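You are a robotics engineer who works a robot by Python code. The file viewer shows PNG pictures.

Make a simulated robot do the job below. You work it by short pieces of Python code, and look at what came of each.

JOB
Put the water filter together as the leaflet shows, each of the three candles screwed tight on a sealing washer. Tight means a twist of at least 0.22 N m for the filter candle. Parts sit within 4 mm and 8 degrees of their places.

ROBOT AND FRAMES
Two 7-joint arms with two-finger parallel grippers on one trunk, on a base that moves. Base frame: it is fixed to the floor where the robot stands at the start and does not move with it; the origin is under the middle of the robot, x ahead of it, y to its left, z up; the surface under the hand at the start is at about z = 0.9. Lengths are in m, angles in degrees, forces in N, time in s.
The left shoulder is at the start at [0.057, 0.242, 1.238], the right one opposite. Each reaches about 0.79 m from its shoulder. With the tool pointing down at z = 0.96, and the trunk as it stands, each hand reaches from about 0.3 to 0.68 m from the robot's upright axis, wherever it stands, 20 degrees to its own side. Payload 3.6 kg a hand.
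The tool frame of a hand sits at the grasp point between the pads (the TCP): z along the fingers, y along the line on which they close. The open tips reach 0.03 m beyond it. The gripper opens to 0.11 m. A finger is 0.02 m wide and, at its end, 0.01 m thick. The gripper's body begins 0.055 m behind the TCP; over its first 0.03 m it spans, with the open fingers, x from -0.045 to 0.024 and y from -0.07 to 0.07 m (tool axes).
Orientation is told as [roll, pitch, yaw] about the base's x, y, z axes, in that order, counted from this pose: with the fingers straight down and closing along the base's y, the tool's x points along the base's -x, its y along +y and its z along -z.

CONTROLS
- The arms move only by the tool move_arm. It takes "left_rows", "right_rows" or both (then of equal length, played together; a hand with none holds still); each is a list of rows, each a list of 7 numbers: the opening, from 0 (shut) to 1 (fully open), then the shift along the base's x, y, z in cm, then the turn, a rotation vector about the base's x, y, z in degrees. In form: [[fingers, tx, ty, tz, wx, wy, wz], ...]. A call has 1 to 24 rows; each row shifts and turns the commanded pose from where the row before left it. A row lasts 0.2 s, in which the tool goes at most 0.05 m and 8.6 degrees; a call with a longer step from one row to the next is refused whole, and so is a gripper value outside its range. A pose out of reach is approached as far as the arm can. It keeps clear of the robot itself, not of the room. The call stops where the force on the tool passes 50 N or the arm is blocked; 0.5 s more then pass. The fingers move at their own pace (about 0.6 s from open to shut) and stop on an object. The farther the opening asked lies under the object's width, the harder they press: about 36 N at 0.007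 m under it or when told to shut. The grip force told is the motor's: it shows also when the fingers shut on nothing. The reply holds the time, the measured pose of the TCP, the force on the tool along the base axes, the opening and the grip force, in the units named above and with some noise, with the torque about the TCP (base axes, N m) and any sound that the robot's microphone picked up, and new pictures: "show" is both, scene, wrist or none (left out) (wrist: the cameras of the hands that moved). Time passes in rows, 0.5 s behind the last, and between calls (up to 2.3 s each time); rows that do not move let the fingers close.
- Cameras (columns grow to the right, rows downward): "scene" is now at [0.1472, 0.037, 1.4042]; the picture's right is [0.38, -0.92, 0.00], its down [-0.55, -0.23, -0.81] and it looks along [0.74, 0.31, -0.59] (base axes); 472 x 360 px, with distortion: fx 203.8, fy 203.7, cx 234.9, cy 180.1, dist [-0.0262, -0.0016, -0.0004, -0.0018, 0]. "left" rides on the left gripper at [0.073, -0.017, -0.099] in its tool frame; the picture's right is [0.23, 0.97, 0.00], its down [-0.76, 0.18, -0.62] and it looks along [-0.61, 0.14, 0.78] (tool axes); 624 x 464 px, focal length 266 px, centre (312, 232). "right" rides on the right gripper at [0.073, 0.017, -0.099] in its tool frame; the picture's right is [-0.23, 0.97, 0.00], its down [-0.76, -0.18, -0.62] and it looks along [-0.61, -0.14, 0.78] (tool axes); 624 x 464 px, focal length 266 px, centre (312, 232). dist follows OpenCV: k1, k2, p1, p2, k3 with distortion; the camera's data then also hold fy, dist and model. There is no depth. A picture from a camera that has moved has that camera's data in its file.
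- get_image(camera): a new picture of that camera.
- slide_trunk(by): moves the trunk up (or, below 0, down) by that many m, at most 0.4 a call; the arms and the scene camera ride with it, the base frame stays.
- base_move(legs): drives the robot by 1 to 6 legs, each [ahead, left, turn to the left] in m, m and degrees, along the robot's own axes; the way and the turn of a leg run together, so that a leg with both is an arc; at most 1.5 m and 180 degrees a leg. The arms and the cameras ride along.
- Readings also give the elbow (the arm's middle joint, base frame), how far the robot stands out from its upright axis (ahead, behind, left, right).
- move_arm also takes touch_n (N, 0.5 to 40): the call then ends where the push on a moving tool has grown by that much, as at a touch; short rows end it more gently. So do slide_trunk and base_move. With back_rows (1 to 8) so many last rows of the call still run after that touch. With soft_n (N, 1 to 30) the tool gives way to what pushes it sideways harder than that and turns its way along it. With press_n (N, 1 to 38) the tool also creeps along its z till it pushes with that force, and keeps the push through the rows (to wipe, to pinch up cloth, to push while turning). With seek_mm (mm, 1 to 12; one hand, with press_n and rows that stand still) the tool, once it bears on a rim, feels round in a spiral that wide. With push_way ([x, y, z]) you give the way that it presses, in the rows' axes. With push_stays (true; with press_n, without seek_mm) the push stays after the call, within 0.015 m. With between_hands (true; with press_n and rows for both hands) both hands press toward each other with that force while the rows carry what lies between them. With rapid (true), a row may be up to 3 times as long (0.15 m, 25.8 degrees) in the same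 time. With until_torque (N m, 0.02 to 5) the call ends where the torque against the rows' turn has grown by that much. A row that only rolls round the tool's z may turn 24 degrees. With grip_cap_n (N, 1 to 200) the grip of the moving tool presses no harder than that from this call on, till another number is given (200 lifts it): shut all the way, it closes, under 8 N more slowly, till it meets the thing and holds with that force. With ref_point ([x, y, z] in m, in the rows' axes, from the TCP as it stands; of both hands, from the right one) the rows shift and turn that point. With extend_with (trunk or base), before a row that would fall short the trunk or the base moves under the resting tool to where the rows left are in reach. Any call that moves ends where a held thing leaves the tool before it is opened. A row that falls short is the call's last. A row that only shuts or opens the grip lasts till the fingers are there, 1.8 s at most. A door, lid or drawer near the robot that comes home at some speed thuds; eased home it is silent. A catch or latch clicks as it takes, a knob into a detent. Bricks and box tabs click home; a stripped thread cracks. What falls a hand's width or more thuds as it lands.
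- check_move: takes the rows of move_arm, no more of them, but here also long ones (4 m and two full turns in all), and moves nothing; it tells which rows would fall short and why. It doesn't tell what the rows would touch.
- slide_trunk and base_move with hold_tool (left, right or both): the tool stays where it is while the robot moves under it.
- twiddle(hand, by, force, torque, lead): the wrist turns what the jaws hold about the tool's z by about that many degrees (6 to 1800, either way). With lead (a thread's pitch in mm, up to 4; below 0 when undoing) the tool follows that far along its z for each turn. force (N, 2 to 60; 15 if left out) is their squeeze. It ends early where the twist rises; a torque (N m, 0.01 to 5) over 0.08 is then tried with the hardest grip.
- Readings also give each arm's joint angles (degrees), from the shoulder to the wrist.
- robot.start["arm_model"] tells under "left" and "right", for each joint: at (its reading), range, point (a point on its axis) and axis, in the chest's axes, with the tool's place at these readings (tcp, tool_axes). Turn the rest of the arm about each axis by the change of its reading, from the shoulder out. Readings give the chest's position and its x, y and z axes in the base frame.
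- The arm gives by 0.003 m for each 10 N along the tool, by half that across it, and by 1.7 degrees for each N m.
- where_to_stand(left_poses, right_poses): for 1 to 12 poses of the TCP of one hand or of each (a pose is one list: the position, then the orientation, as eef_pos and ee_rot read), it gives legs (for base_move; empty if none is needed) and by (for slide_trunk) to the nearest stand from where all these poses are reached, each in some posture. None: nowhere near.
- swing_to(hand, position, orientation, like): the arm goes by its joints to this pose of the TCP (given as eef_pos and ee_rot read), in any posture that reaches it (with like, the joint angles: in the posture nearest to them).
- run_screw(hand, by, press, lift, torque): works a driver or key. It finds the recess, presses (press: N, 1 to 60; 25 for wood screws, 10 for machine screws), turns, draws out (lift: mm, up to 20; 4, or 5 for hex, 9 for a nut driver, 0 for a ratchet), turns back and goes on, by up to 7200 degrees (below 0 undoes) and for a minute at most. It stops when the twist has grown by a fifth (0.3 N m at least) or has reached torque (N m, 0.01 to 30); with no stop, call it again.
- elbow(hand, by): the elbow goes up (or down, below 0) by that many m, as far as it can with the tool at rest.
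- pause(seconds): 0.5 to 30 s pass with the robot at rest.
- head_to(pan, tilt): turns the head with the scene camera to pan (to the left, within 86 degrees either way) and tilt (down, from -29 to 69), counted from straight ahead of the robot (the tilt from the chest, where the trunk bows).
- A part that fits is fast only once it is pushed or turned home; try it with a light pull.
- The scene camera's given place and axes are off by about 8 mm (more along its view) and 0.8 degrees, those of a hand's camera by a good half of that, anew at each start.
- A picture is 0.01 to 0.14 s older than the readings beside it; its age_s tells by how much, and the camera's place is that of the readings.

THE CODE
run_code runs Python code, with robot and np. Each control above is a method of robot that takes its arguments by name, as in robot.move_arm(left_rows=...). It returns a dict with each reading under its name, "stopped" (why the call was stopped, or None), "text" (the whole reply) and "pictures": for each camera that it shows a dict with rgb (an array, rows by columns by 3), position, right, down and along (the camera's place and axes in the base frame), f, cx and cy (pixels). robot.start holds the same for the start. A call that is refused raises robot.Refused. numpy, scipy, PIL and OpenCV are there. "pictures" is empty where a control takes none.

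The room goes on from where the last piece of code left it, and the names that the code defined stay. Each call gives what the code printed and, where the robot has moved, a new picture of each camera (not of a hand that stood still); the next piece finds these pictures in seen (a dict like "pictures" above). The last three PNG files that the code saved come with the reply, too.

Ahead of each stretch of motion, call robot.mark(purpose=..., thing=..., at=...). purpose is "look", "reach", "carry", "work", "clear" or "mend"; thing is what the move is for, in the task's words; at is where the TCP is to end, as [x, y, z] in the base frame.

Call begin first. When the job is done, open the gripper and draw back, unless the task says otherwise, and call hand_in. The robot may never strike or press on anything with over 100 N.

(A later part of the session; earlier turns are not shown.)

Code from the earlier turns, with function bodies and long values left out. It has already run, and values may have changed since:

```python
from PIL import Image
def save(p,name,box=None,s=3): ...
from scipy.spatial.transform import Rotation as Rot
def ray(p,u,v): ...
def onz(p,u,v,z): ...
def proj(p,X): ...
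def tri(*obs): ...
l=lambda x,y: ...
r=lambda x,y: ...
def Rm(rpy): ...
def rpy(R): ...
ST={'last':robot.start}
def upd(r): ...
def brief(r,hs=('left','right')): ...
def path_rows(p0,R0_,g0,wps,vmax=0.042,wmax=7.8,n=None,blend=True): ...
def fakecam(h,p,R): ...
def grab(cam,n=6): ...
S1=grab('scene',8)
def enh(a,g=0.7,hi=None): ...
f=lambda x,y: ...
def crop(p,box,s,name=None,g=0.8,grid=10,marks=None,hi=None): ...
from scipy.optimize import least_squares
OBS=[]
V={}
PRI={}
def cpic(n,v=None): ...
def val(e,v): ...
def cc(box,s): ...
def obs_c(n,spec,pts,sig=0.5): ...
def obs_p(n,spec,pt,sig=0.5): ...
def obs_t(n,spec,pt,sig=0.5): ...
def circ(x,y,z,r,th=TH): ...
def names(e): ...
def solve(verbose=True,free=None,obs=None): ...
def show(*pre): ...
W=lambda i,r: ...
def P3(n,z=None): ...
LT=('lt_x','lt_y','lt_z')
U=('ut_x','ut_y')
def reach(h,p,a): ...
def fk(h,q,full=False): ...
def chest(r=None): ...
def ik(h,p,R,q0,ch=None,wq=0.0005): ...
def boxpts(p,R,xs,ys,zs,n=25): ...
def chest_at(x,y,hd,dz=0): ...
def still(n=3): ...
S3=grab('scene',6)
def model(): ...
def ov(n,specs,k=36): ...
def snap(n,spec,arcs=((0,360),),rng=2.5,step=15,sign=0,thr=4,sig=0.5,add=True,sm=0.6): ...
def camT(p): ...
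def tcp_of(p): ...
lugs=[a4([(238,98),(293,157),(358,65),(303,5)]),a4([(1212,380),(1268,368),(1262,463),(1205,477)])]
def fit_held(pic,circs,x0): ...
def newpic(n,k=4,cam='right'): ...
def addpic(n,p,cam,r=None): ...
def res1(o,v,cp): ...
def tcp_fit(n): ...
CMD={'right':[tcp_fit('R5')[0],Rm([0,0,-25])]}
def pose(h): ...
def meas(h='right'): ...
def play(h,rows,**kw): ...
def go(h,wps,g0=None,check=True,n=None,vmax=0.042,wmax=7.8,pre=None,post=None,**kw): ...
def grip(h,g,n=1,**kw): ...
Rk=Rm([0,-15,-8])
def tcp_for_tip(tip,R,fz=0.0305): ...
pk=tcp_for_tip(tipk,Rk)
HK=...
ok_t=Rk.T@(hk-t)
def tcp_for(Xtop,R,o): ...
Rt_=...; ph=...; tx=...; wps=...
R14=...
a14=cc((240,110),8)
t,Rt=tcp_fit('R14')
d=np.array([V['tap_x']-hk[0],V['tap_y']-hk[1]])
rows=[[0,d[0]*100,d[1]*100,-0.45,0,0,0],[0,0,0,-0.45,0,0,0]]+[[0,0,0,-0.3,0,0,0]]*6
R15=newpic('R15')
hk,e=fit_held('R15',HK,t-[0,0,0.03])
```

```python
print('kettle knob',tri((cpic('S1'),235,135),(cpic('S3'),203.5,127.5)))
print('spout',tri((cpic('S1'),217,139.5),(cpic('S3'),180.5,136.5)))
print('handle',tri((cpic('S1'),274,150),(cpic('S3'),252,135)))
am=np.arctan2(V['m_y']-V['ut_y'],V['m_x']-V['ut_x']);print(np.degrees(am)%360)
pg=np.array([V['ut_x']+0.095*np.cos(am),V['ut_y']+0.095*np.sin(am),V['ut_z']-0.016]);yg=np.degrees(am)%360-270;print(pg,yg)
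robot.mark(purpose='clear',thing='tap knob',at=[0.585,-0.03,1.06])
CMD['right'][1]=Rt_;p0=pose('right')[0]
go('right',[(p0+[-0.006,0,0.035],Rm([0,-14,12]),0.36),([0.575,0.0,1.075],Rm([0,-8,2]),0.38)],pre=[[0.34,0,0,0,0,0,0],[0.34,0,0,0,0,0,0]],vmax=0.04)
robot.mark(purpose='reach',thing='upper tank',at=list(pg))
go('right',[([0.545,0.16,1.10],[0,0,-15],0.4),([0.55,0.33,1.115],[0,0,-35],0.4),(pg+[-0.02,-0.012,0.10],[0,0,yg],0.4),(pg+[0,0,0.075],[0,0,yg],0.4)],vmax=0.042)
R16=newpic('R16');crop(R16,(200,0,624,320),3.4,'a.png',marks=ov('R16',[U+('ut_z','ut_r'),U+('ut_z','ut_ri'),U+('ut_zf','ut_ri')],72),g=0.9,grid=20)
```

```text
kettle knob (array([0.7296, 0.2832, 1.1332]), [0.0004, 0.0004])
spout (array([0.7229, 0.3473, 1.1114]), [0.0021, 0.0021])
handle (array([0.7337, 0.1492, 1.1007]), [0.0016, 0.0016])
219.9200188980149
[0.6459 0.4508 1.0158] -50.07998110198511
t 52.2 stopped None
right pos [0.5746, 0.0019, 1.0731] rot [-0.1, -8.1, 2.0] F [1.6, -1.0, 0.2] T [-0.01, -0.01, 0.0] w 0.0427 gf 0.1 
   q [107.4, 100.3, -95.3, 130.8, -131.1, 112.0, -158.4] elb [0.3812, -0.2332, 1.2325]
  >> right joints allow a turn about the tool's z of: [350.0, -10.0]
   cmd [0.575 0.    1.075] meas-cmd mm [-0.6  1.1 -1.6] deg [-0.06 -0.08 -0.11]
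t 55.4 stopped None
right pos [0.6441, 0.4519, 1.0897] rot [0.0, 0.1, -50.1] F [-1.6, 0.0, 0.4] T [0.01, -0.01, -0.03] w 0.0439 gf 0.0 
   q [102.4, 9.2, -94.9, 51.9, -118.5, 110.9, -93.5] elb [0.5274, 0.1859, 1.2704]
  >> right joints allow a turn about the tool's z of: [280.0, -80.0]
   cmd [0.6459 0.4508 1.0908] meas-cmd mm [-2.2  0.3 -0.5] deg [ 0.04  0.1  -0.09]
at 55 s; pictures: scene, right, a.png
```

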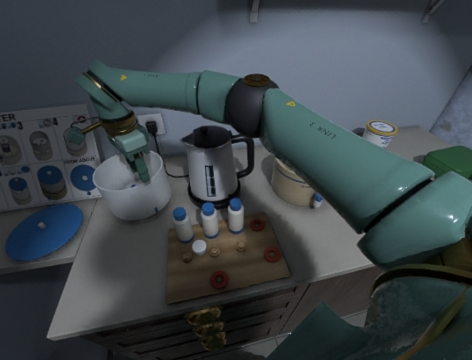

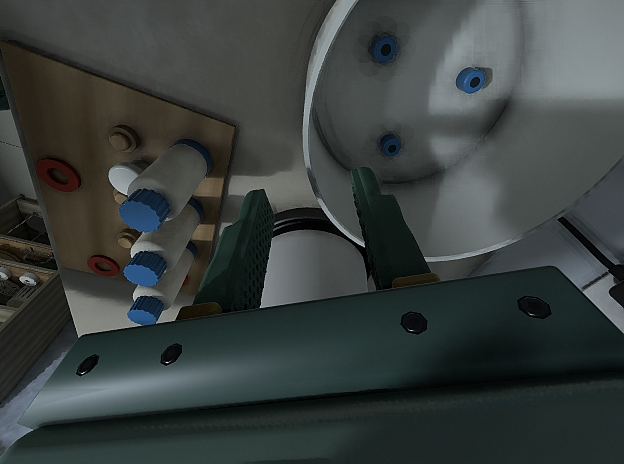

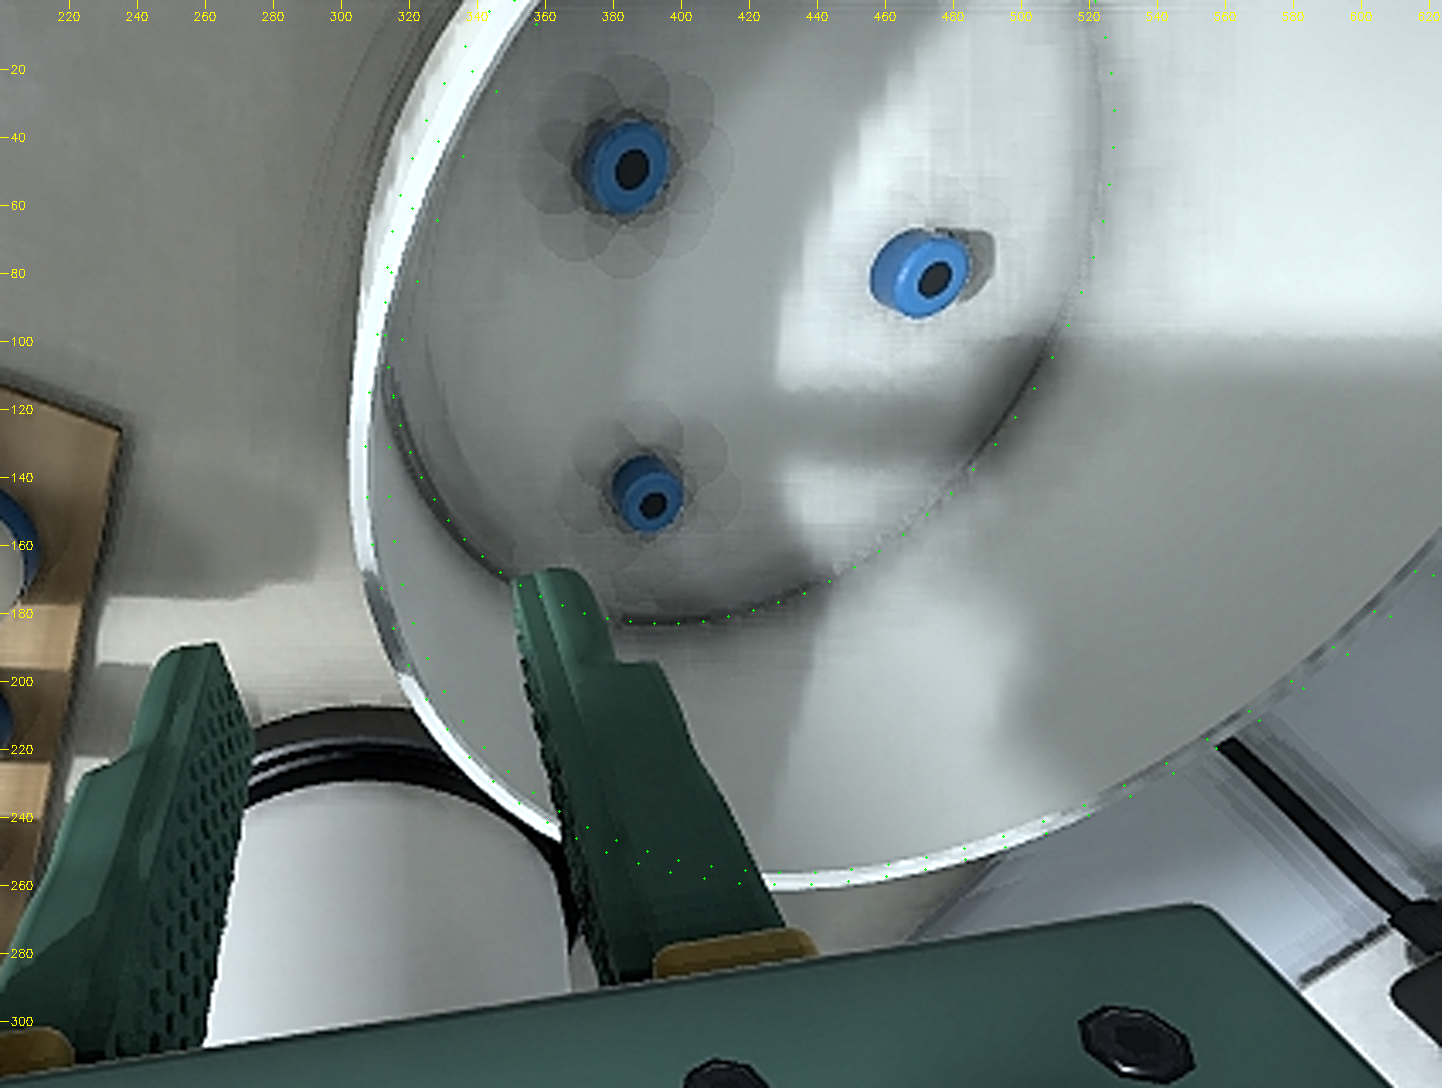

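```python
a16=cc((200,0),3.4)
V.update(s1_x=.67,s1_y=.53,s2_x=.73,s2_y=.47,s_r=0.0085,s_rh=0.004)
PRI['s0_z']=(0.927,0.01)
obs_c('R16',U+('ut_z','ut_r'),a16([(348,470),(362,560),(400,680),(470,770),(550,835),(810,891),(950,872),(1100,812),(1260,718),(1420,570)]))
obs_c('R16',U+('ut_z','ut_ri'),a16([(530,10),(450,125),(395,260),(368,400),(368,480),(380,570),(415,675),(480,762),(555,823),(810,874),(950,853),(1090,800)]),0.6)
obs_c('R16',U+('ut_zf','ut_ri'),a16([(390,385),(430,490),(500,570),(660,622),(780,603),(900,535),(1000,425),(1070,300),(1103,140)]),0.9)
for i,pt in((1,(631,169)),(0,(935,279)),(2,(653,505))): obs_p('R16',P3(f's{i}','s0_z'),a16([pt]),0.4)
obs_c('R16',('s0_x','s0_y','ut_zf','s_r'),a16([(870,280),(885,243),(915,229)]));obs_c('R16',('s2_x','s2_y','ut_zf','s_r'),a16([(612,492),(625,465),(650,456)]))
obs_c('R16',('s0_x','s0_y','s0_z','s_r'),a16([(968,270),(952,303),(920,318),(955,240)]));obs_c('R16',('s1_x','s1_y','s0_z','s_r'),a16([(668,160),(655,198),(622,213),(640,124)]))
obs_c('R16',('s2_x','s2_y','s0_z','s_r'),a16([(683,500),(672,525),(648,534)]))
for i in(1,3): print(len(snap('R16',W(i,'w_ro'),rng=4,step=30,sig=0.8,arcs=((150,330),))))
obs_p('R16',P3('q2','zb'),(1.5,40),1.5)
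solve();show('ut','s0','s1','s2','s_','m_');print({k:round(V[k],4) for k in V if k.startswith(('R16.j'))})
for i in range(3):
    d=np.array([V[f's{i}_x']-V['ut_x'],V[f's{i}_y']-V['ut_y']]);print(i,np.hypot(*d),np.degrees(np.arctan2(d[1],d[0])))
crop(R16,(0,20,330,330),4,'a.png',marks=ov('R16',model(),36),g=0.7,grid=20)
```

```text
5
4
cost 484.1 n 1167
  big R1 ('k_x', 'k_y', 'k_z') [1.1 0.6]
  big R1 ('b_x', 'b_y', 'zb', 'b_r') [1.1 1.  0.8 0.6]
  big L1 ('ut_x', 'ut_y', 'ut_z', 'ut_r') [-0.1 -2.9 -4.2  1.1  0.2 -1.4 -1.3]
  big R4 ('lt_x', 'lt_y', 'lt_z', 'lt_ro') [ 1.2 -0.1  0.1 -1.7 -2.  -0.9  0.1  0.8 -0.4 -0.2 -0.4 -0.7  0.9]
  big R4 ('lt_x', 'lt_y', 'lt_z', 'lt_rc') [ 0.8 -2.2 -4.2  1.   1.9  2.3  1.6  0.3 -2.1 -2.1  1.   2.4  3.5]
  big R5 ('lt_x', 'lt_y', 'lt_z', 'lt_ro') [ 3.1  1.  -1.4 -0.1 -0.3 -2.7]
  big R7 ('e_x', 'e_y', 'e_z', 'b_r') [ 1.   0.7  0.7  0.9  0.7  1.1 -1.2 -1.1 -0.7 -0.4 -0.   0.2 -2. ]
  big R9 ('lt_x', 'lt_y', 'lt_zf', 'se_ro') [ 1.8  1.   0.1  1.  -0.9]
  big R9 ('lt_x', 'lt_y', 'lt_z', 'lt_ro') [ 1.8  3.1  3.9  0.7 -0.2 -1.1 -1.4 -1.7 -1.9]
  big R11 ('tap_x', 'tap_y', 'tap_z') [-1.4 -0.1]
  big R14 ('q3_x', 'q3_y', 'zb') [4.1 0.5]
  big R16 ('ut_x', 'ut_y', 'ut_z', 'ut_r') [-0.2  1.1  0.   0.9 -0.3 -1.1 -2.1 -0.7 -0.5  2.2]
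  big R16 ('ut_x', 'ut_y', 'ut_zf', 'ut_ri') [ 2.8  3.1  2.3  0.9 -0.6 -0.7  0.4 -0.2 -0.3]
  big R16 ('w1_x', 'w1_y', ('zb', 'w_h'), 'w_ro') [-0.9 -0.7 -0.4  3.9  0.3]
  big R16 ('w3_x', 'w3_y', ('zb', 'w_h'), 'w_ro') [ 1.2  2.3 -2.9 -2.6]
  big R16 ('q2_x', 'q2_y', 'zb') [-4.3  0.7]
ut_x=0.7165(0.9), ut_y=0.5113(0.6), ut_z=1.0329(0.9), ut_r=0.0962(0.3), ut_zb=0.9091(1.1), ut_ri=0.0928(0.3), ut_zf=0.9119(1.3)
s0_x=0.7524(1.1), s0_y=0.5420(0.7), s0_z=0.9281(1.5)
s1_x=0.6721(0.9), s1_y=0.5265(0.7)
s2_x=0.7258(1.0), s2_y=0.4645(0.7)
s_r=0.0086(0.2), s_rh=0.0040(0.0)
m_x=0.6420(1.4), m_y=0.4480(1.0), m_z=0.9230(1.7)
{'R16.j0': 0.0013, 'R16.j1': -0.0004, 'R16.j2': 0.0001, 'R16.j3': 0.0014, 'R16.j4': -0.0013, 'R16.j5': -0.0009}
0 0.04726164490147541 40.54844710954522
1 0.04692027881111159 161.11683893753082
2 0.04772781744827338 -78.79288410888924
at 55 s; pictures: a.png
```

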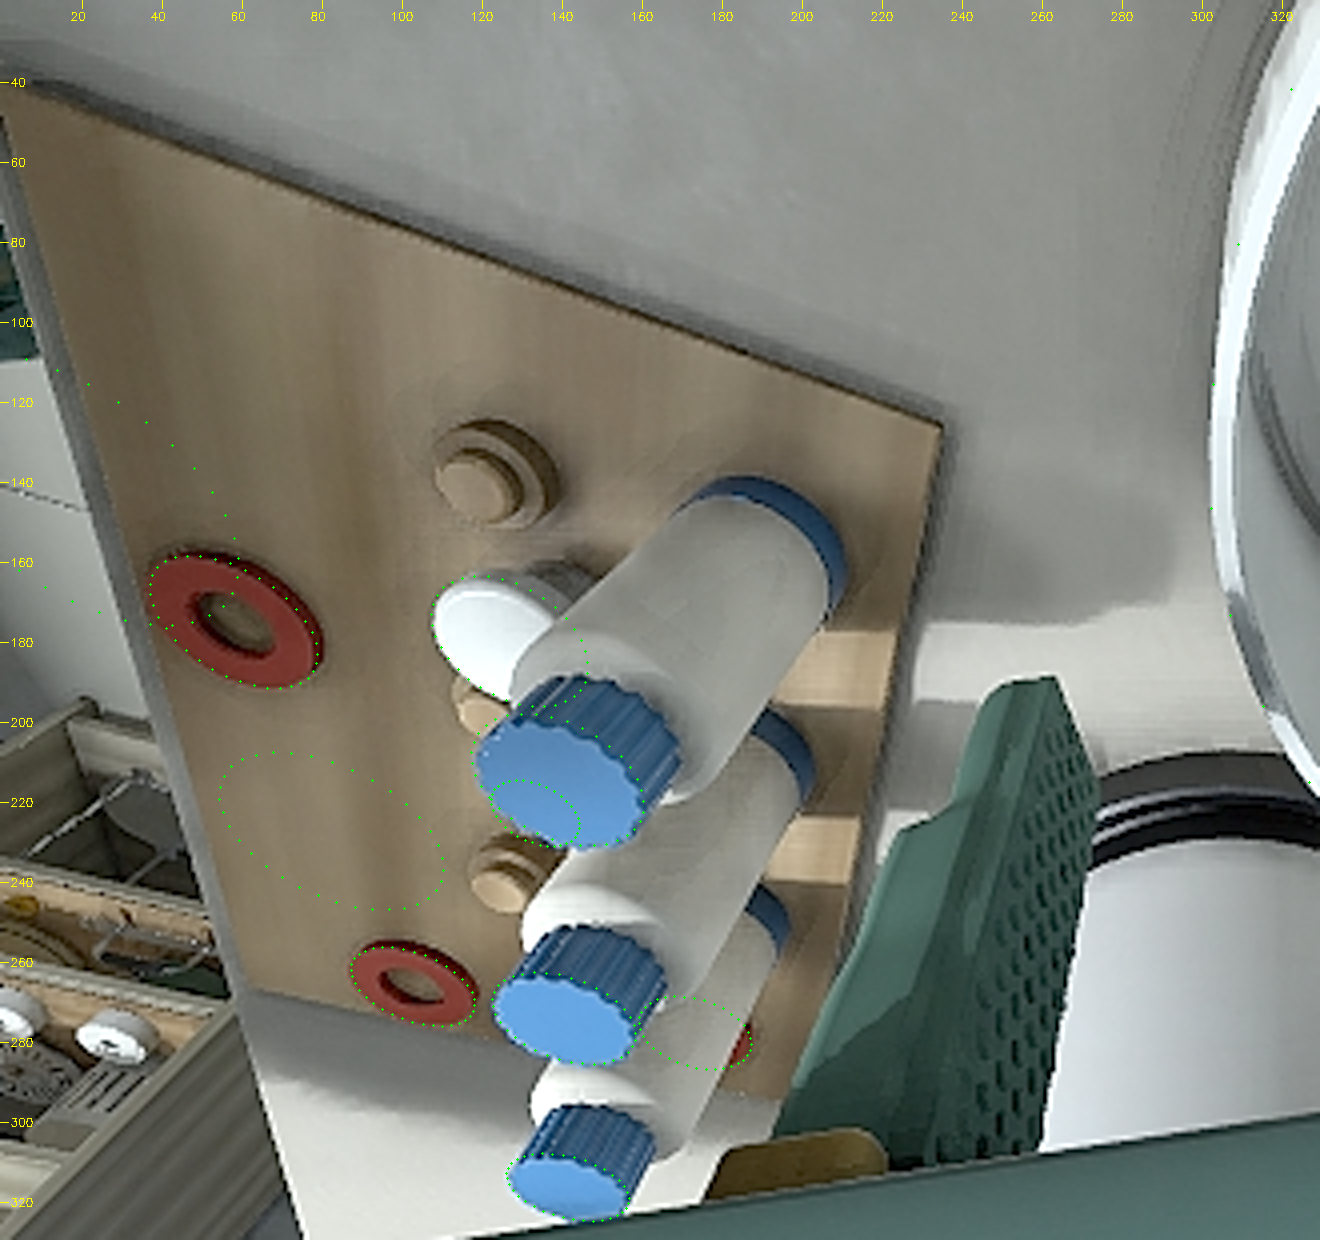

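```python
OBS[:]=[o for o in OBS if not((o[1]=='R16' and o[2][0] in('w3_x','q2_x','w1_x')) or (o[1]=='R14' and o[2][0]=='q3_x') or (o[1]=='L1' and o[2][0]=='ut_x'))]
b16=cc((0,20),4)
obs_c('R16',W(2,'w_ro'),b16([(148,590),(175,560),(240,565),(300,605),(320,655),(280,687),(215,670),(165,630)]),0.6)
obs_c('R16',W(1,'w_ro'),b16([(351,968),(385,947),(445,960),(477,1000),(445,1026),(385,1010)]),0.6)
obs_c('R16',('c3_x','c3_y','c_z','c_rk'),b16([(476,765),(490,808),(535,840),(595,849),(638,825),(625,775),(570,738),(510,730)]),0.7)
obs_c('R16',('c2_x','c2_y','c_z','c_rk'),b16([(493,1005),(520,1045),(590,1066),(632,1040),(600,995),(535,975)]),0.7)
obs_c('R16',('c3_x','c3_y','zb','c_r'),b16([(700,488),(750,476),(805,495),(840,540),(845,590)]))
solve(False);show('ut','s0','s1','s2','s_','m_','c','right');print({k:round(V[k],4) for k in V if k.startswith(('R16.j'))})
angs=[np.degrees(np.arctan2(V[f's{i}_y']-V['ut_y'],V[f's{i}_x']-V['ut_x']))%120 for i in range(3)];print(angs)
t=tcp_fit('R16')[0];print(t,CMD['right'][0]);CMD['right'][0]=(t+CMD['right'][0])/2
am=np.radians(yg+270);rm=(V['ut_r']+V['ut_ri'])/2
pg=np.array([V['ut_x']+rm*np.cos(am),V['ut_y']+rm*np.sin(am),V['ut_z']-0.018]);print(pg)
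go('right',[(pg+[0,0,0.04],[0,0,yg],0.3),(pg,[0,0,yg],0.22)],vmax=0.028,post=[[0.1,0,0,0,0,0,0],[0,0,0,0,0,0,0],[0,0,0,0,0,0,0]],grip_cap_n=200)
R17=newpic('R17');crop(R17,(200,0,624,320),3.4,'a.png',marks=ov('R17',[U+('ut_z','ut_r'),U+('ut_z','ut_ri'),U+('ut_zf','ut_ri')]+[P3(f's{i}','s0_z')+('s_r',) for i in range(3)],72),g=0.9,grid=20)
```

```text
ut_x=0.7152(0.9), ut_y=0.5104(0.7), ut_z=1.0337(0.9), ut_r=0.0955(0.4), ut_zb=0.9102(1.2), ut_ri=0.0922(0.4), ut_zf=0.9138(1.4)
s0_x=0.7509(1.1), s0_y=0.5407(0.8), s0_z=0.9299(1.5)
s1_x=0.6712(0.8), s1_y=0.5254(0.7)
s2_x=0.7245(0.9), s2_y=0.4638(0.7)
s_r=0.0085(0.2), s_rh=0.0040(0.0)
m_x=0.6417(1.4), m_y=0.4476(1.1), m_z=0.9236(1.8)
c1_x=0.5620(0.6), c1_y=0.2143(0.5), c2_x=0.5549(0.6), c2_y=0.2836(0.5), c3_x=0.5479(0.6), c3_y=0.3530(0.5), c_z=1.0169(0.9), c_r=0.0212(0.2), c_rk=0.0146(0.2)
right.0=0.0003(0.4), right.1=-0.0023(0.5), right.2=0.0080(0.7), right.3=0.0019(1.2), right.4=0.0048(1.3), right.5=0.0018(1.1)
{'R16.j0': 0.0005, 'R16.j1': -0.0005, 'R16.j2': 0.0004, 'R16.j3': -0.0002, 'R16.j4': -0.0016, 'R16.j5': -0.0002}
[np.float64(40.3225880739705), np.float64(41.23889042573592), np.float64(41.2192007678312)]
[0.6435 0.4506 1.0902] [0.6459 0.4508 1.0908]
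[0.6433 0.4502 1.0157]
t 57.8 stopped None
right pos [0.6436, 0.4505, 1.0144] rot [0.0, 0.2, -49.9] F [-1.4, 0.1, 1.9] T [0.3, -0.03, 0.1] w 0.0029 gf 35.9 
   q [94.5, 9.6, -95.0, 52.7, -119.7, 102.4, -89.1] elb [0.5326, 0.1846, 1.2295]
  >> right joints allow a turn about the tool's z of: [270.0, -80.0]
   cmd [0.6433 0.4502 1.0157] meas-cmd mm [ 0.   0.1 -0.9] deg [0.12 0.12 0.13]
at 58 s; pictures: scene, right, a.png
```

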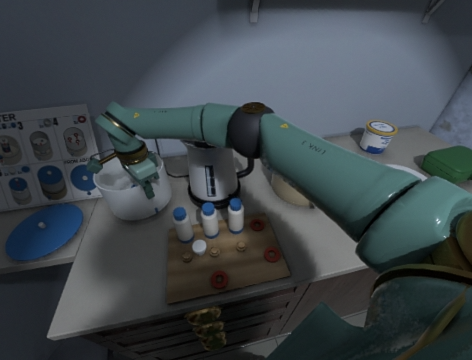

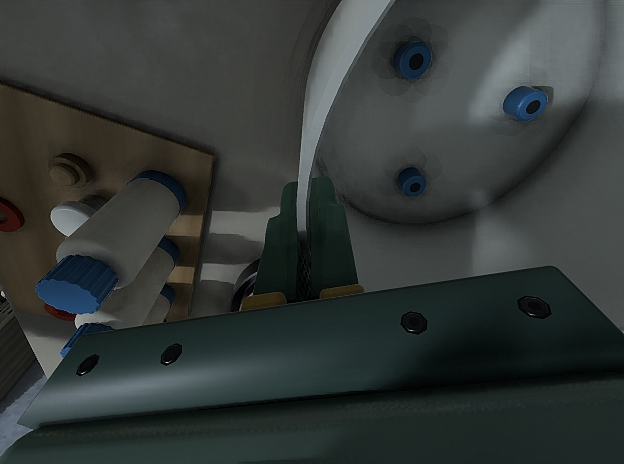

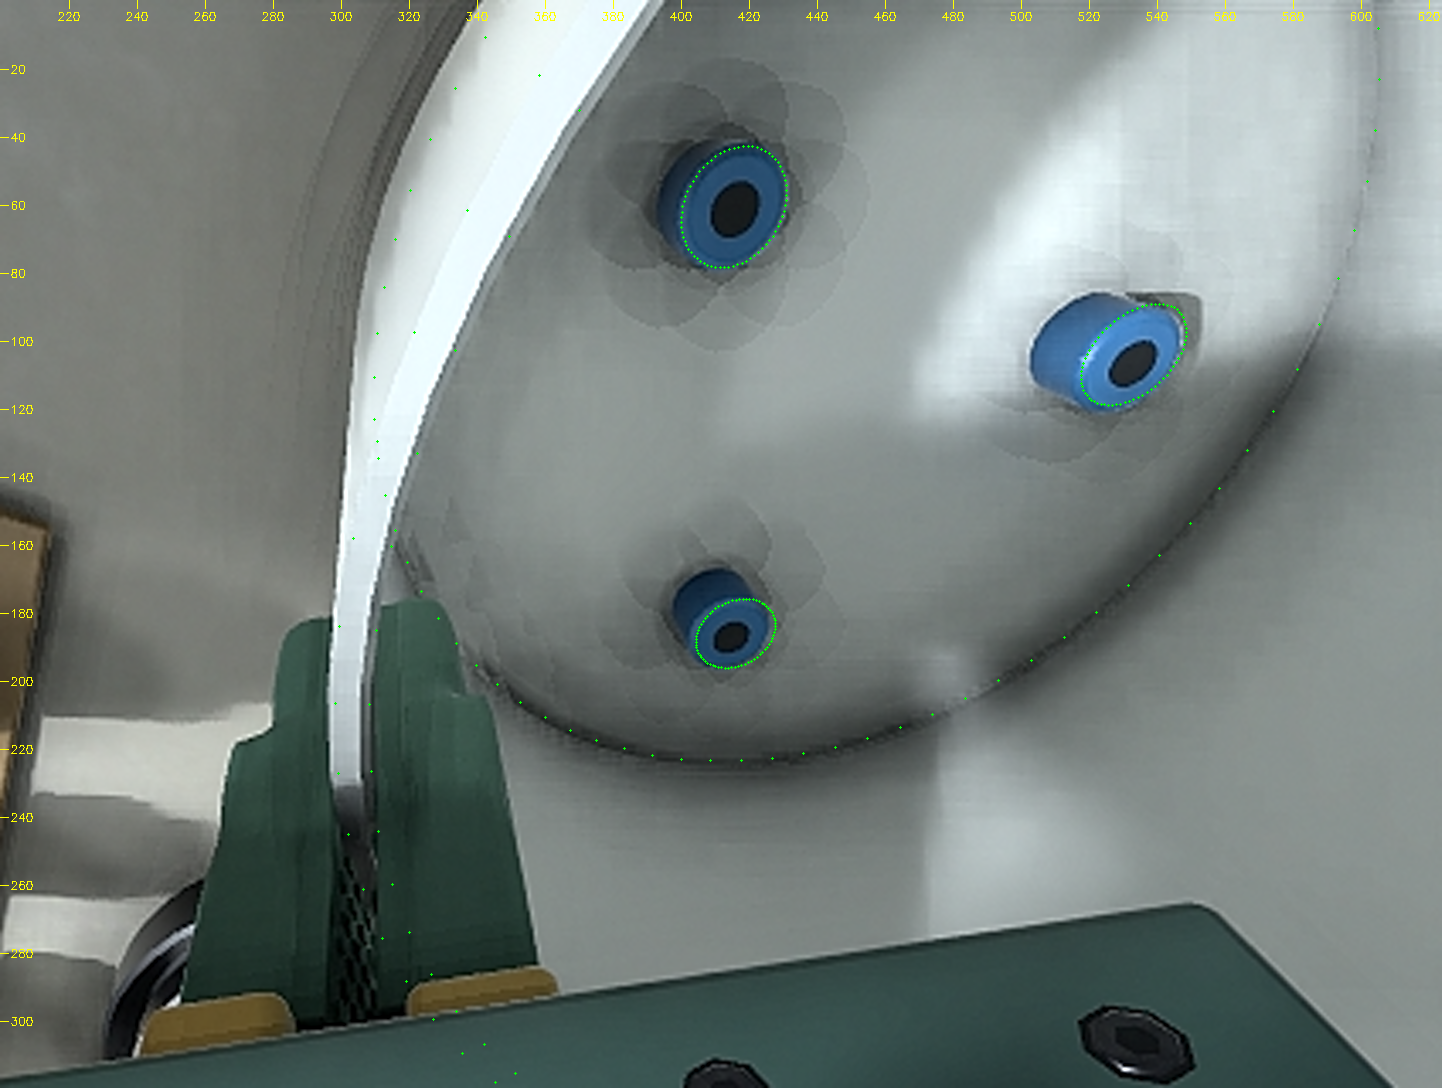

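```python
c1=crop(S1,(270,0,350,70),8,g=0.6);c2=crop(S3,(215,0,295,70),8,g=0.6)
Image.fromarray(np.hstack([c1,c2])).save('a.png')
print(tri((cpic('S1'),312,53),(cpic('S3'),254,20)))
t17,R17t=tcp_fit('R17')
def tankpose(C,z,yaw):
    a=np.radians(yaw+270);return np.array([C[0]+rm*np.cos(a),C[1]+rm*np.sin(a),z]),Rm([0,0,yaw]),0
yp=yg+(184.5-(np.mean(angs)+180));print('yaw place',yp)
low=[tankpose((0.70,0.505),1.12,yg),tankpose((0.64,0.48),1.16,-55),tankpose((0.55,0.38),1.16,-62),tankpose((0.535,0.25),1.16,-70),tankpose((0.60,0.09),1.165,-78),tankpose((V['lt_x'],V['lt_y']),1.16,yp)]
print(robot.check_move(right_rows=path_rows(*pose('right'),0,low,vmax=0.046))['text'])
print(ST['last']['chest position'],ST['last']['trunk travel left (down, up)'])
```

```text
(array([1.0058, 0.1075, 1.3504]), [0.0047, 0.0047])
yaw place -86.50687419116431
every row is in reach
[0.1118, 0.2493, 1.2403] [-0.355, 0.408]
at 58 s; pictures: scene, a.png
```

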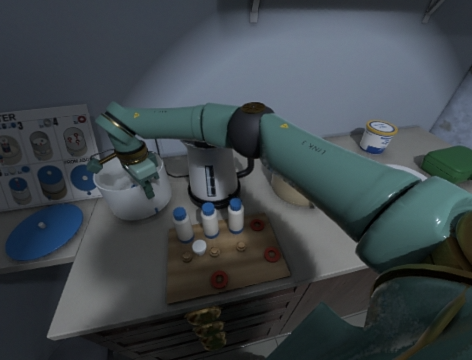

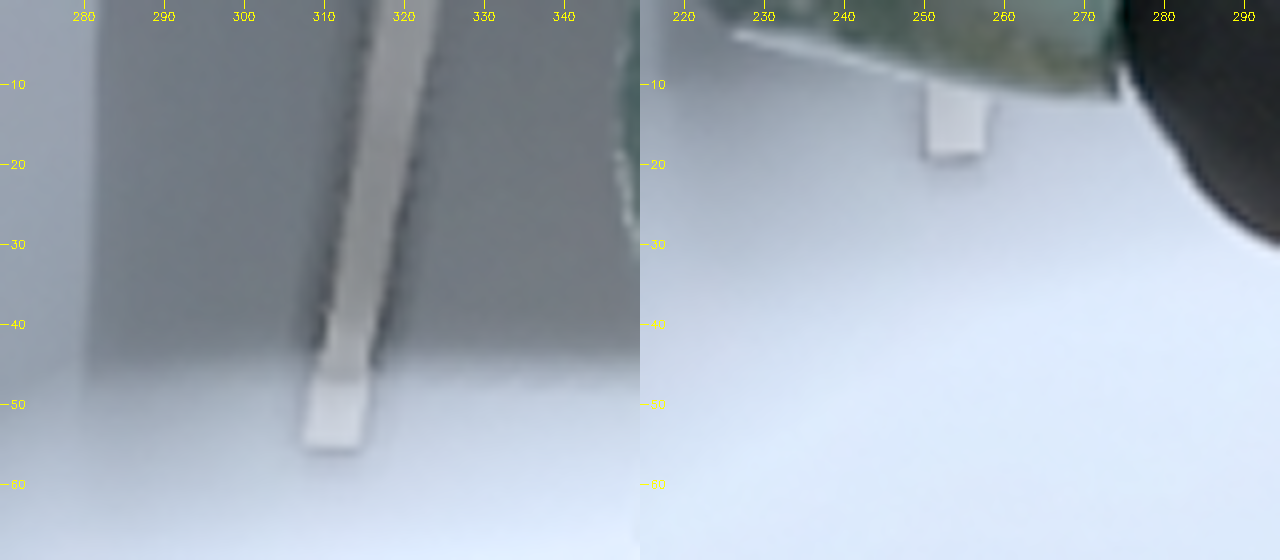

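```python
C0=(V['ut_x'],V['ut_y'])
robot.mark(purpose='carry',thing='upper tank',at=list(tankpose((V['lt_x'],V['lt_y']),1.13,yp)[0]))
low=[tankpose(C0,1.05,yg),tankpose((0.70,0.505),1.12,yg),tankpose((0.64,0.48),1.162,-55),tankpose((0.55,0.38),1.165,-62),tankpose((0.535,0.25),1.165,-70),tankpose((0.60,0.09),1.165,-78),tankpose((V['lt_x']-0.012,V['lt_y']+0.012),1.163,yp),tankpose((V['lt_x'],V['lt_y']),1.155,yp)]
go('right',low,vmax=0.038)
R18=newpic('R18');S4=newpic('S4',6,'scene')
crop(R18,(200,0,624,320),3.4,'a.png',marks=ov('R18',[LT+('lt_ro',),('lt_x','lt_y','zt','lt_ro')],72),g=0.9,grid=20)
crop(S4,(250,70,380,225),7,'b.png',marks=ov('S4',[LT+('lt_ro',)],36))
```

```text
t 63.0 stopped None
right pos [0.6251, -0.0319, 1.1543] rot [-0.3, 0.0, -86.7] F [-0.4, 0.1, -2.2] T [0.05, 0.27, -0.03] w 0.003 gf 36.4 
   q [104.7, 91.6, -79.3, 108.1, -137.4, 139.8, -99.8] elb [0.4202, -0.2127, 1.2522]
  >> right joints allow a turn about the tool's z of: [270.0, -70.0]
   cmd [ 0.6246 -0.0325  1.155 ] meas-cmd mm [ 1.2  0.3 -0.1] deg [ 0.05  0.32 -0.2 ]
at 63 s; pictures: scene, right, a.png, b.png
```

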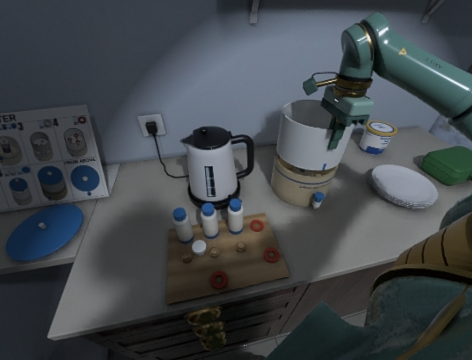

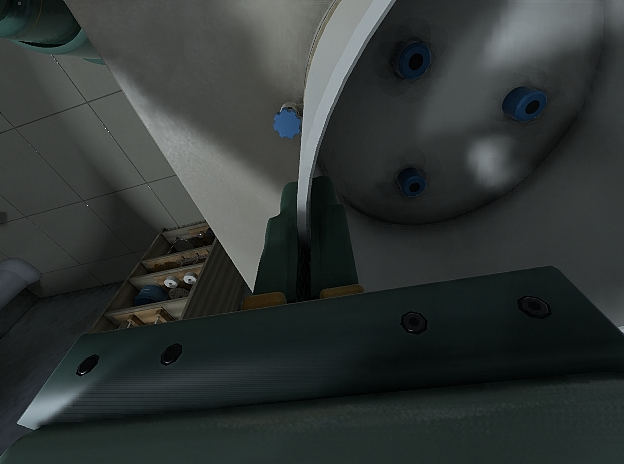

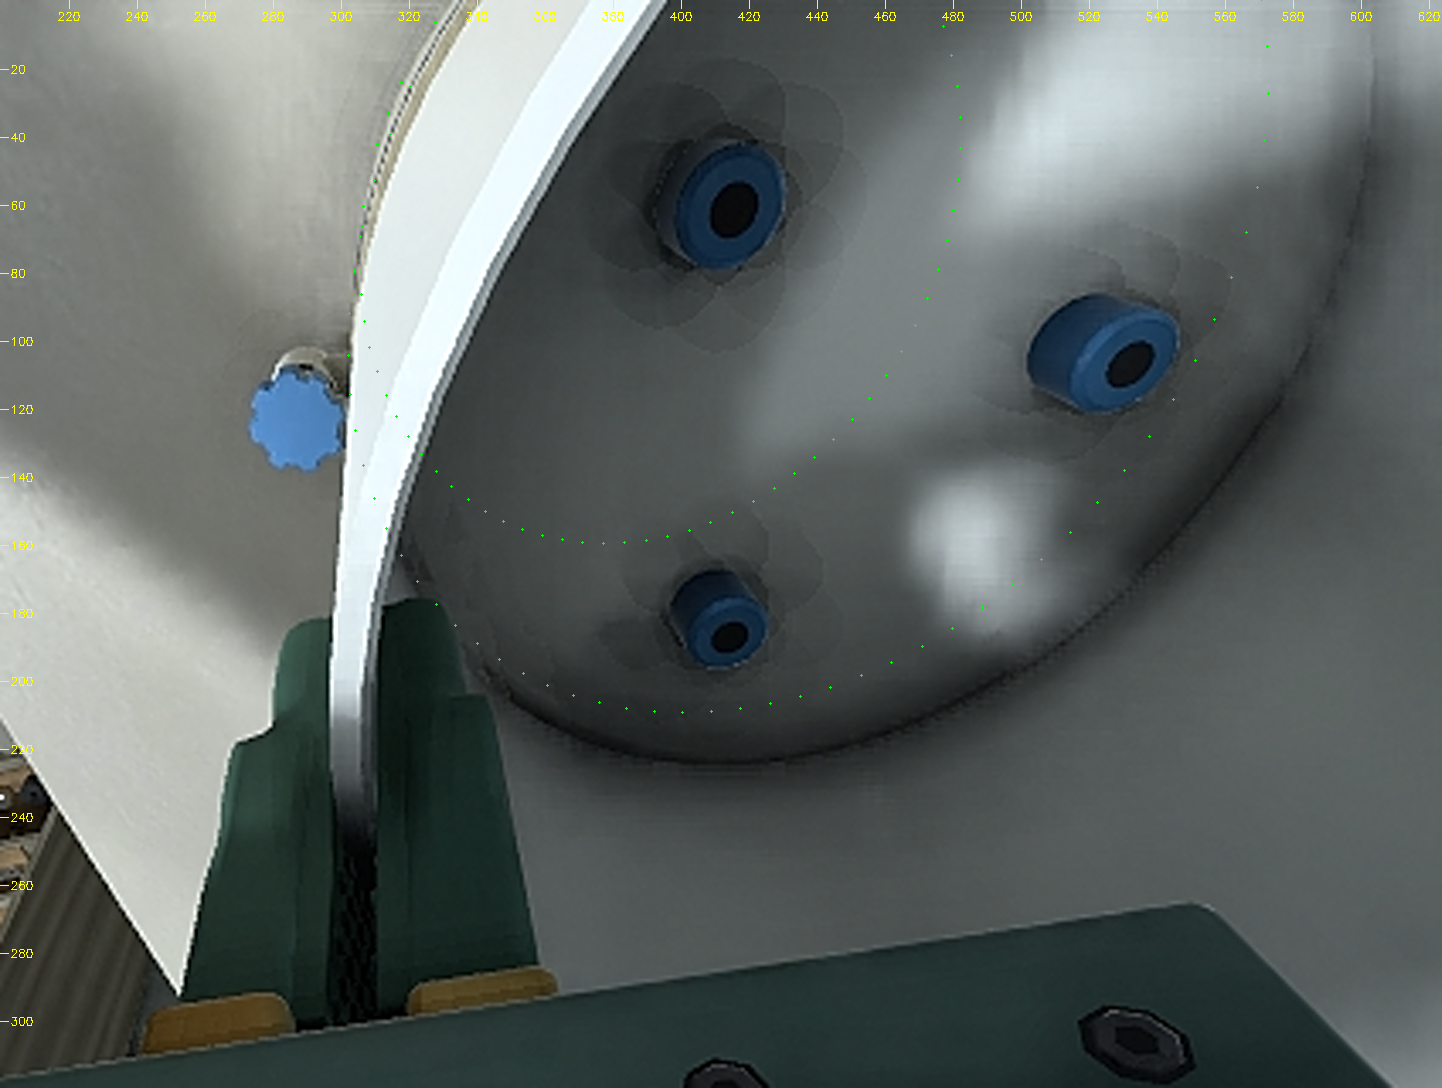

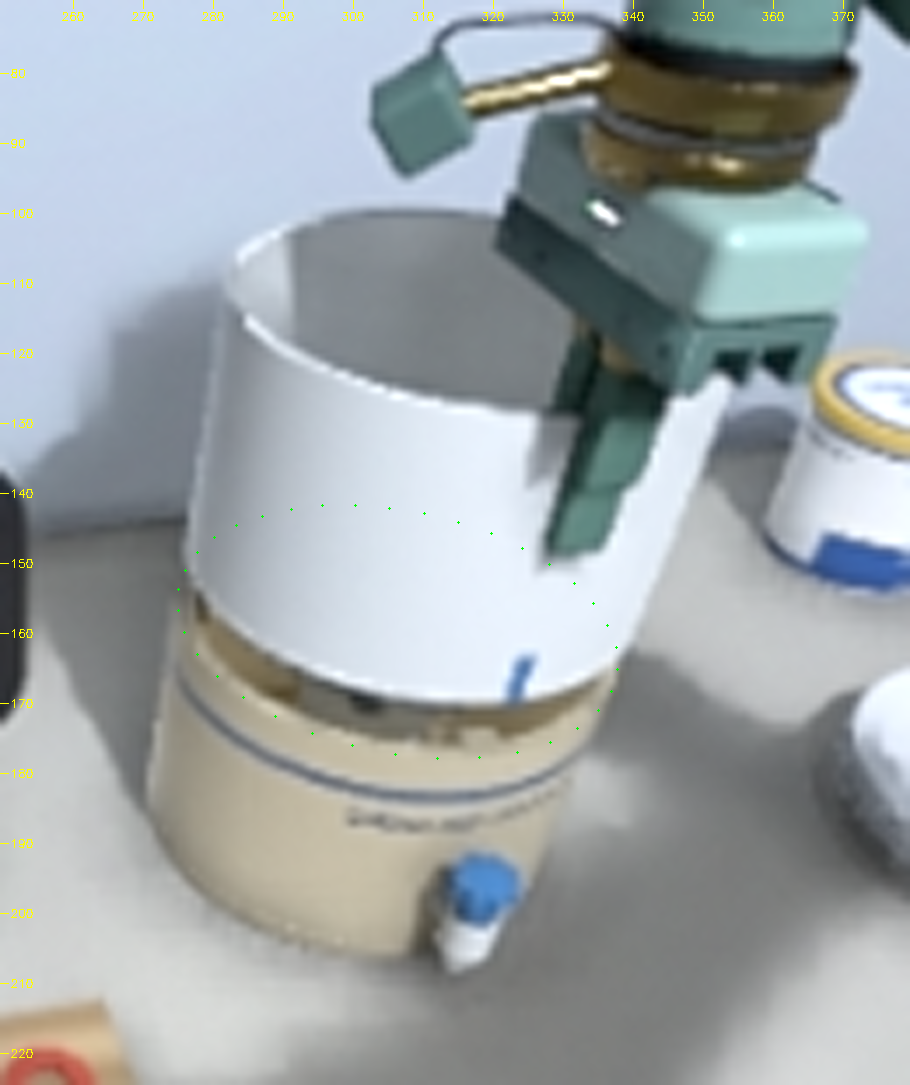

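```python
V.update(tk_z=0.974,h0_x=V['lt_x'],h0_y=V['lt_y'])
PRI['tk_z']=(0.9742,0.001)
obs_p('R18',P3('tap','tk_z'),a16([(296,422)]),0.4)
obs_c('R18',('lt_x','lt_y','zt','lt_ro'),a16([(443,15),(408,85),(382,150)]),1.0)
for i,pt in((1,(735,209)),(0,(1133,363)),(2,(731,637))): obs_p('R17',P3(f's{i}','s0_z'),a16([pt]),0.7)
solve(False);show('ut','s0','s1','s2','lt','tap');print({k:round(V[k],4) for k in V if k.startswith(('R18.j'))})
srad=np.mean([np.hypot(V[f's{i}_x']-V['ut_x'],V[f's{i}_y']-V['ut_y']) for i in range(3)]);sh=V['s0_z']-V['ut_zf'];print(srad,sh)
def fit_tank(n,studs,floor,x0,rims=None):
    p=cpic(n)
    def F(x):
        out=[]
        for i,q in studs.items():
            a=np.radians(x[3]*1000+120*i);out.append((proj(p,[x[0]+srad*np.cos(a),x[1]+srad*np.sin(a),x[2]])[0]-q)*2)
        if floor is not None: out.append(res1(('c',0,(x[0],x[1],x[2]-sh,V['ut_ri']),floor,1),V,{0:p})*0.7)
        if rims is not None: out.append(res1(('c',0,(x[0],x[1],x[2]+V['ut_z']-V['s0_z'],V['ut_r']),rims,1),V,{0:p}))
        return np.concatenate(out)
    so=least_squares(F,x0,x_scale=0.001);return so.x*[1,1,1,1000],np.sqrt((so.fun**2).mean())
st={i:a16([pt])[0] for i,pt in((1,(734,209)),(0,(1130,364)),(2,(729,637)))}
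fl=a16([(415,575),(500,690),(600,745),(720,764),(860,745),(1000,680),(1150,555),(1280,400),(1350,230),(1373,80)])
x,e=fit_tank('R18',st,fl,[0.718,-0.027,1.07,0.0045]);print(x,e,'need',V['lt_x']-x[0],V['lt_y']-x[1]);xt=x
t,Rt=tcp_fit('R18');print(t,rpy(Rt),CMD['right'][0])
print('tap dir',np.degrees(np.arctan2(V['tap_y']-V['lt_y'],V['tap_x']-V['lt_x']))%360)
p=cpic('R5')
for L_ in ([(113,225),(208,293),(266,185),(166,106)],[(1280,505),(1352,492),(1318,577),(1262,587)]):
  for z in(1.024,1.018,1.012):
    X=np.array([onz(p,*q,z) for q in cc((0,0),2.4)(L_)]);d=X[:,:2]-[V['lt_x'],V['lt_y']];print(z,np.hypot(*d.T),np.degrees(np.arctan2(d[:,1],d[:,0])).mean()%360)
for qa,qb in zip(lugs[0],cc((0,0),2.4)([(113,225),(208,293),(266,185),(166,106)])):
    X,e=tri((cpic('R4'),*qa),(cpic('R5'),*qb));d=X[:2]-[V['lt_x'],V['lt_y']];print(X,np.hypot(*d),np.degrees(np.arctan2(d[1],d[0]))%360)
```

```text
ut_x=0.7152(0.8), ut_y=0.5102(0.6), ut_z=1.0340(0.9), ut_r=0.0955(0.4), ut_zb=0.9105(1.1), ut_ri=0.0921(0.4), ut_zf=0.9141(1.3)
s0_x=0.7509(1.0), s0_y=0.5403(0.7), s0_z=0.9303(1.4)
s1_x=0.6712(0.7), s1_y=0.5252(0.6)
s2_x=0.7243(0.9), s2_y=0.4635(0.6)
lt_x=0.7185(0.6), lt_y=-0.0269(0.5), lt_z=1.0240(0.9), lt_ro=0.0965(0.3), lt_ri=0.0881(0.4), lt_zf=0.9126(1.4), lt_rc=0.0893(0.4), lt_zc=1.0200(0.0)
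tap_x=0.6009(0.5), tap_y=-0.0361(0.5), tap_z=0.9636(1.1), tap_r=0.0038(0.2)
{'R18.j0': -0.0003, 'R18.j1': -0.0, 'R18.j2': -0.0001, 'R18.j3': 0.0002, 'R18.j4': -0.0003, 'R18.j5': -0.0005}
0.04691171148989134 0.01623374224059604
[ 0.7191 -0.0282  1.0696  3.279 ] 0.627623039249193 need -0.0005660663055051529 0.0012939373371704983
[ 0.6262 -0.0322  1.1555] [ -0.3622   0.1493 -86.6947] [ 0.6246 -0.0325  1.155 ]
tap dir 184.48009323496933
1.024 [0.0872 0.0781 0.0784 0.0872] 3.8661334578359856
1.018 [0.0904 0.0806 0.0801 0.0897] 186.6255649151023
1.012 [0.0938 0.0834 0.082  0.0923] 189.223339435024
1.024 [0.0781 0.087  0.0872 0.0796] 65.13693485190127
1.018 [0.0828 0.0924 0.0937 0.0856] 61.319854160090564
1.012 [0.0878 0.0982 0.1006 0.0919] 57.970461194661695
[ 0.6324 -0.0411  1.023 ] 0.08734192536086305 189.4093941533947
[ 0.641  -0.0412  1.0218] 0.07883792393336227 190.50555957618218
[ 0.6396 -0.0264  1.021 ] 0.07897862666244375 179.66178151878475
[ 0.6313 -0.0265  1.0228] 0.08724771754143301 179.7615780981579
at 63 s; pictures: none, as the robot has not moved
```

```python
dC=np.array([V['lt_x']-xt[0],V['lt_y']-xt[1],0]);dth=4.6-xt[3]
c_now=np.array([xt[0],xt[1],1.045]);dR=Rot.from_euler('yz',[-0.25,dth],degrees=True)
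dp=dC+dR.apply(t-c_now)-(t-c_now);print(dp)
rv=dR.as_rotvec(degrees=True)
rows=[[0,dp[0]*100,dp[1]*100,-0.5,*rv],[0,0,0,-0.5,0,0,0]]+[[0,0,0,-0.3,0,0,0]]*7
r_=play('right',rows,touch_n=7)
R19=newpic('R19');S5=newpic('S5',6,'scene')
print(CMD['right'][0])
crop(R19,(200,0,624,320),3.4,'a.png',marks=ov('R19',[('lt_x','lt_y','zt','lt_ro')],72),g=0.9,grid=20)
crop(S5,(250,70,380,225),7,'b.png')
```

```text
[-0.0009 -0.0009 -0.0004]
t 65.6 stopped stopped in row 9 (right hand): the force on the tool changed by as much as was asked; the commanded pose now lies on the row's line, as far along as the tool got
right pos [0.624, -0.0326, 1.1282] rot [0.3, 0.1, -85.6] F [0.2, -0.5, -0.5] T [0.03, 0.22, -0.01] w 0.003 gf 36.3 
   q [102.1, 93.6, -81.7, 110.3, -132.5, 130.1, -94.6] elb [0.4106, -0.218, 1.2459]
  >> right joints allow a turn about the tool's z of: [260.0, -70.0] | stopped in row 9 (right hand): the force on the tool changed by as much as was asked; the commanded pose now lies on the row's line, as far along as the tool got
[ 0.6245 -0.0324  1.1281]
at 66 s; pictures: scene, right, a.png, b.png
```

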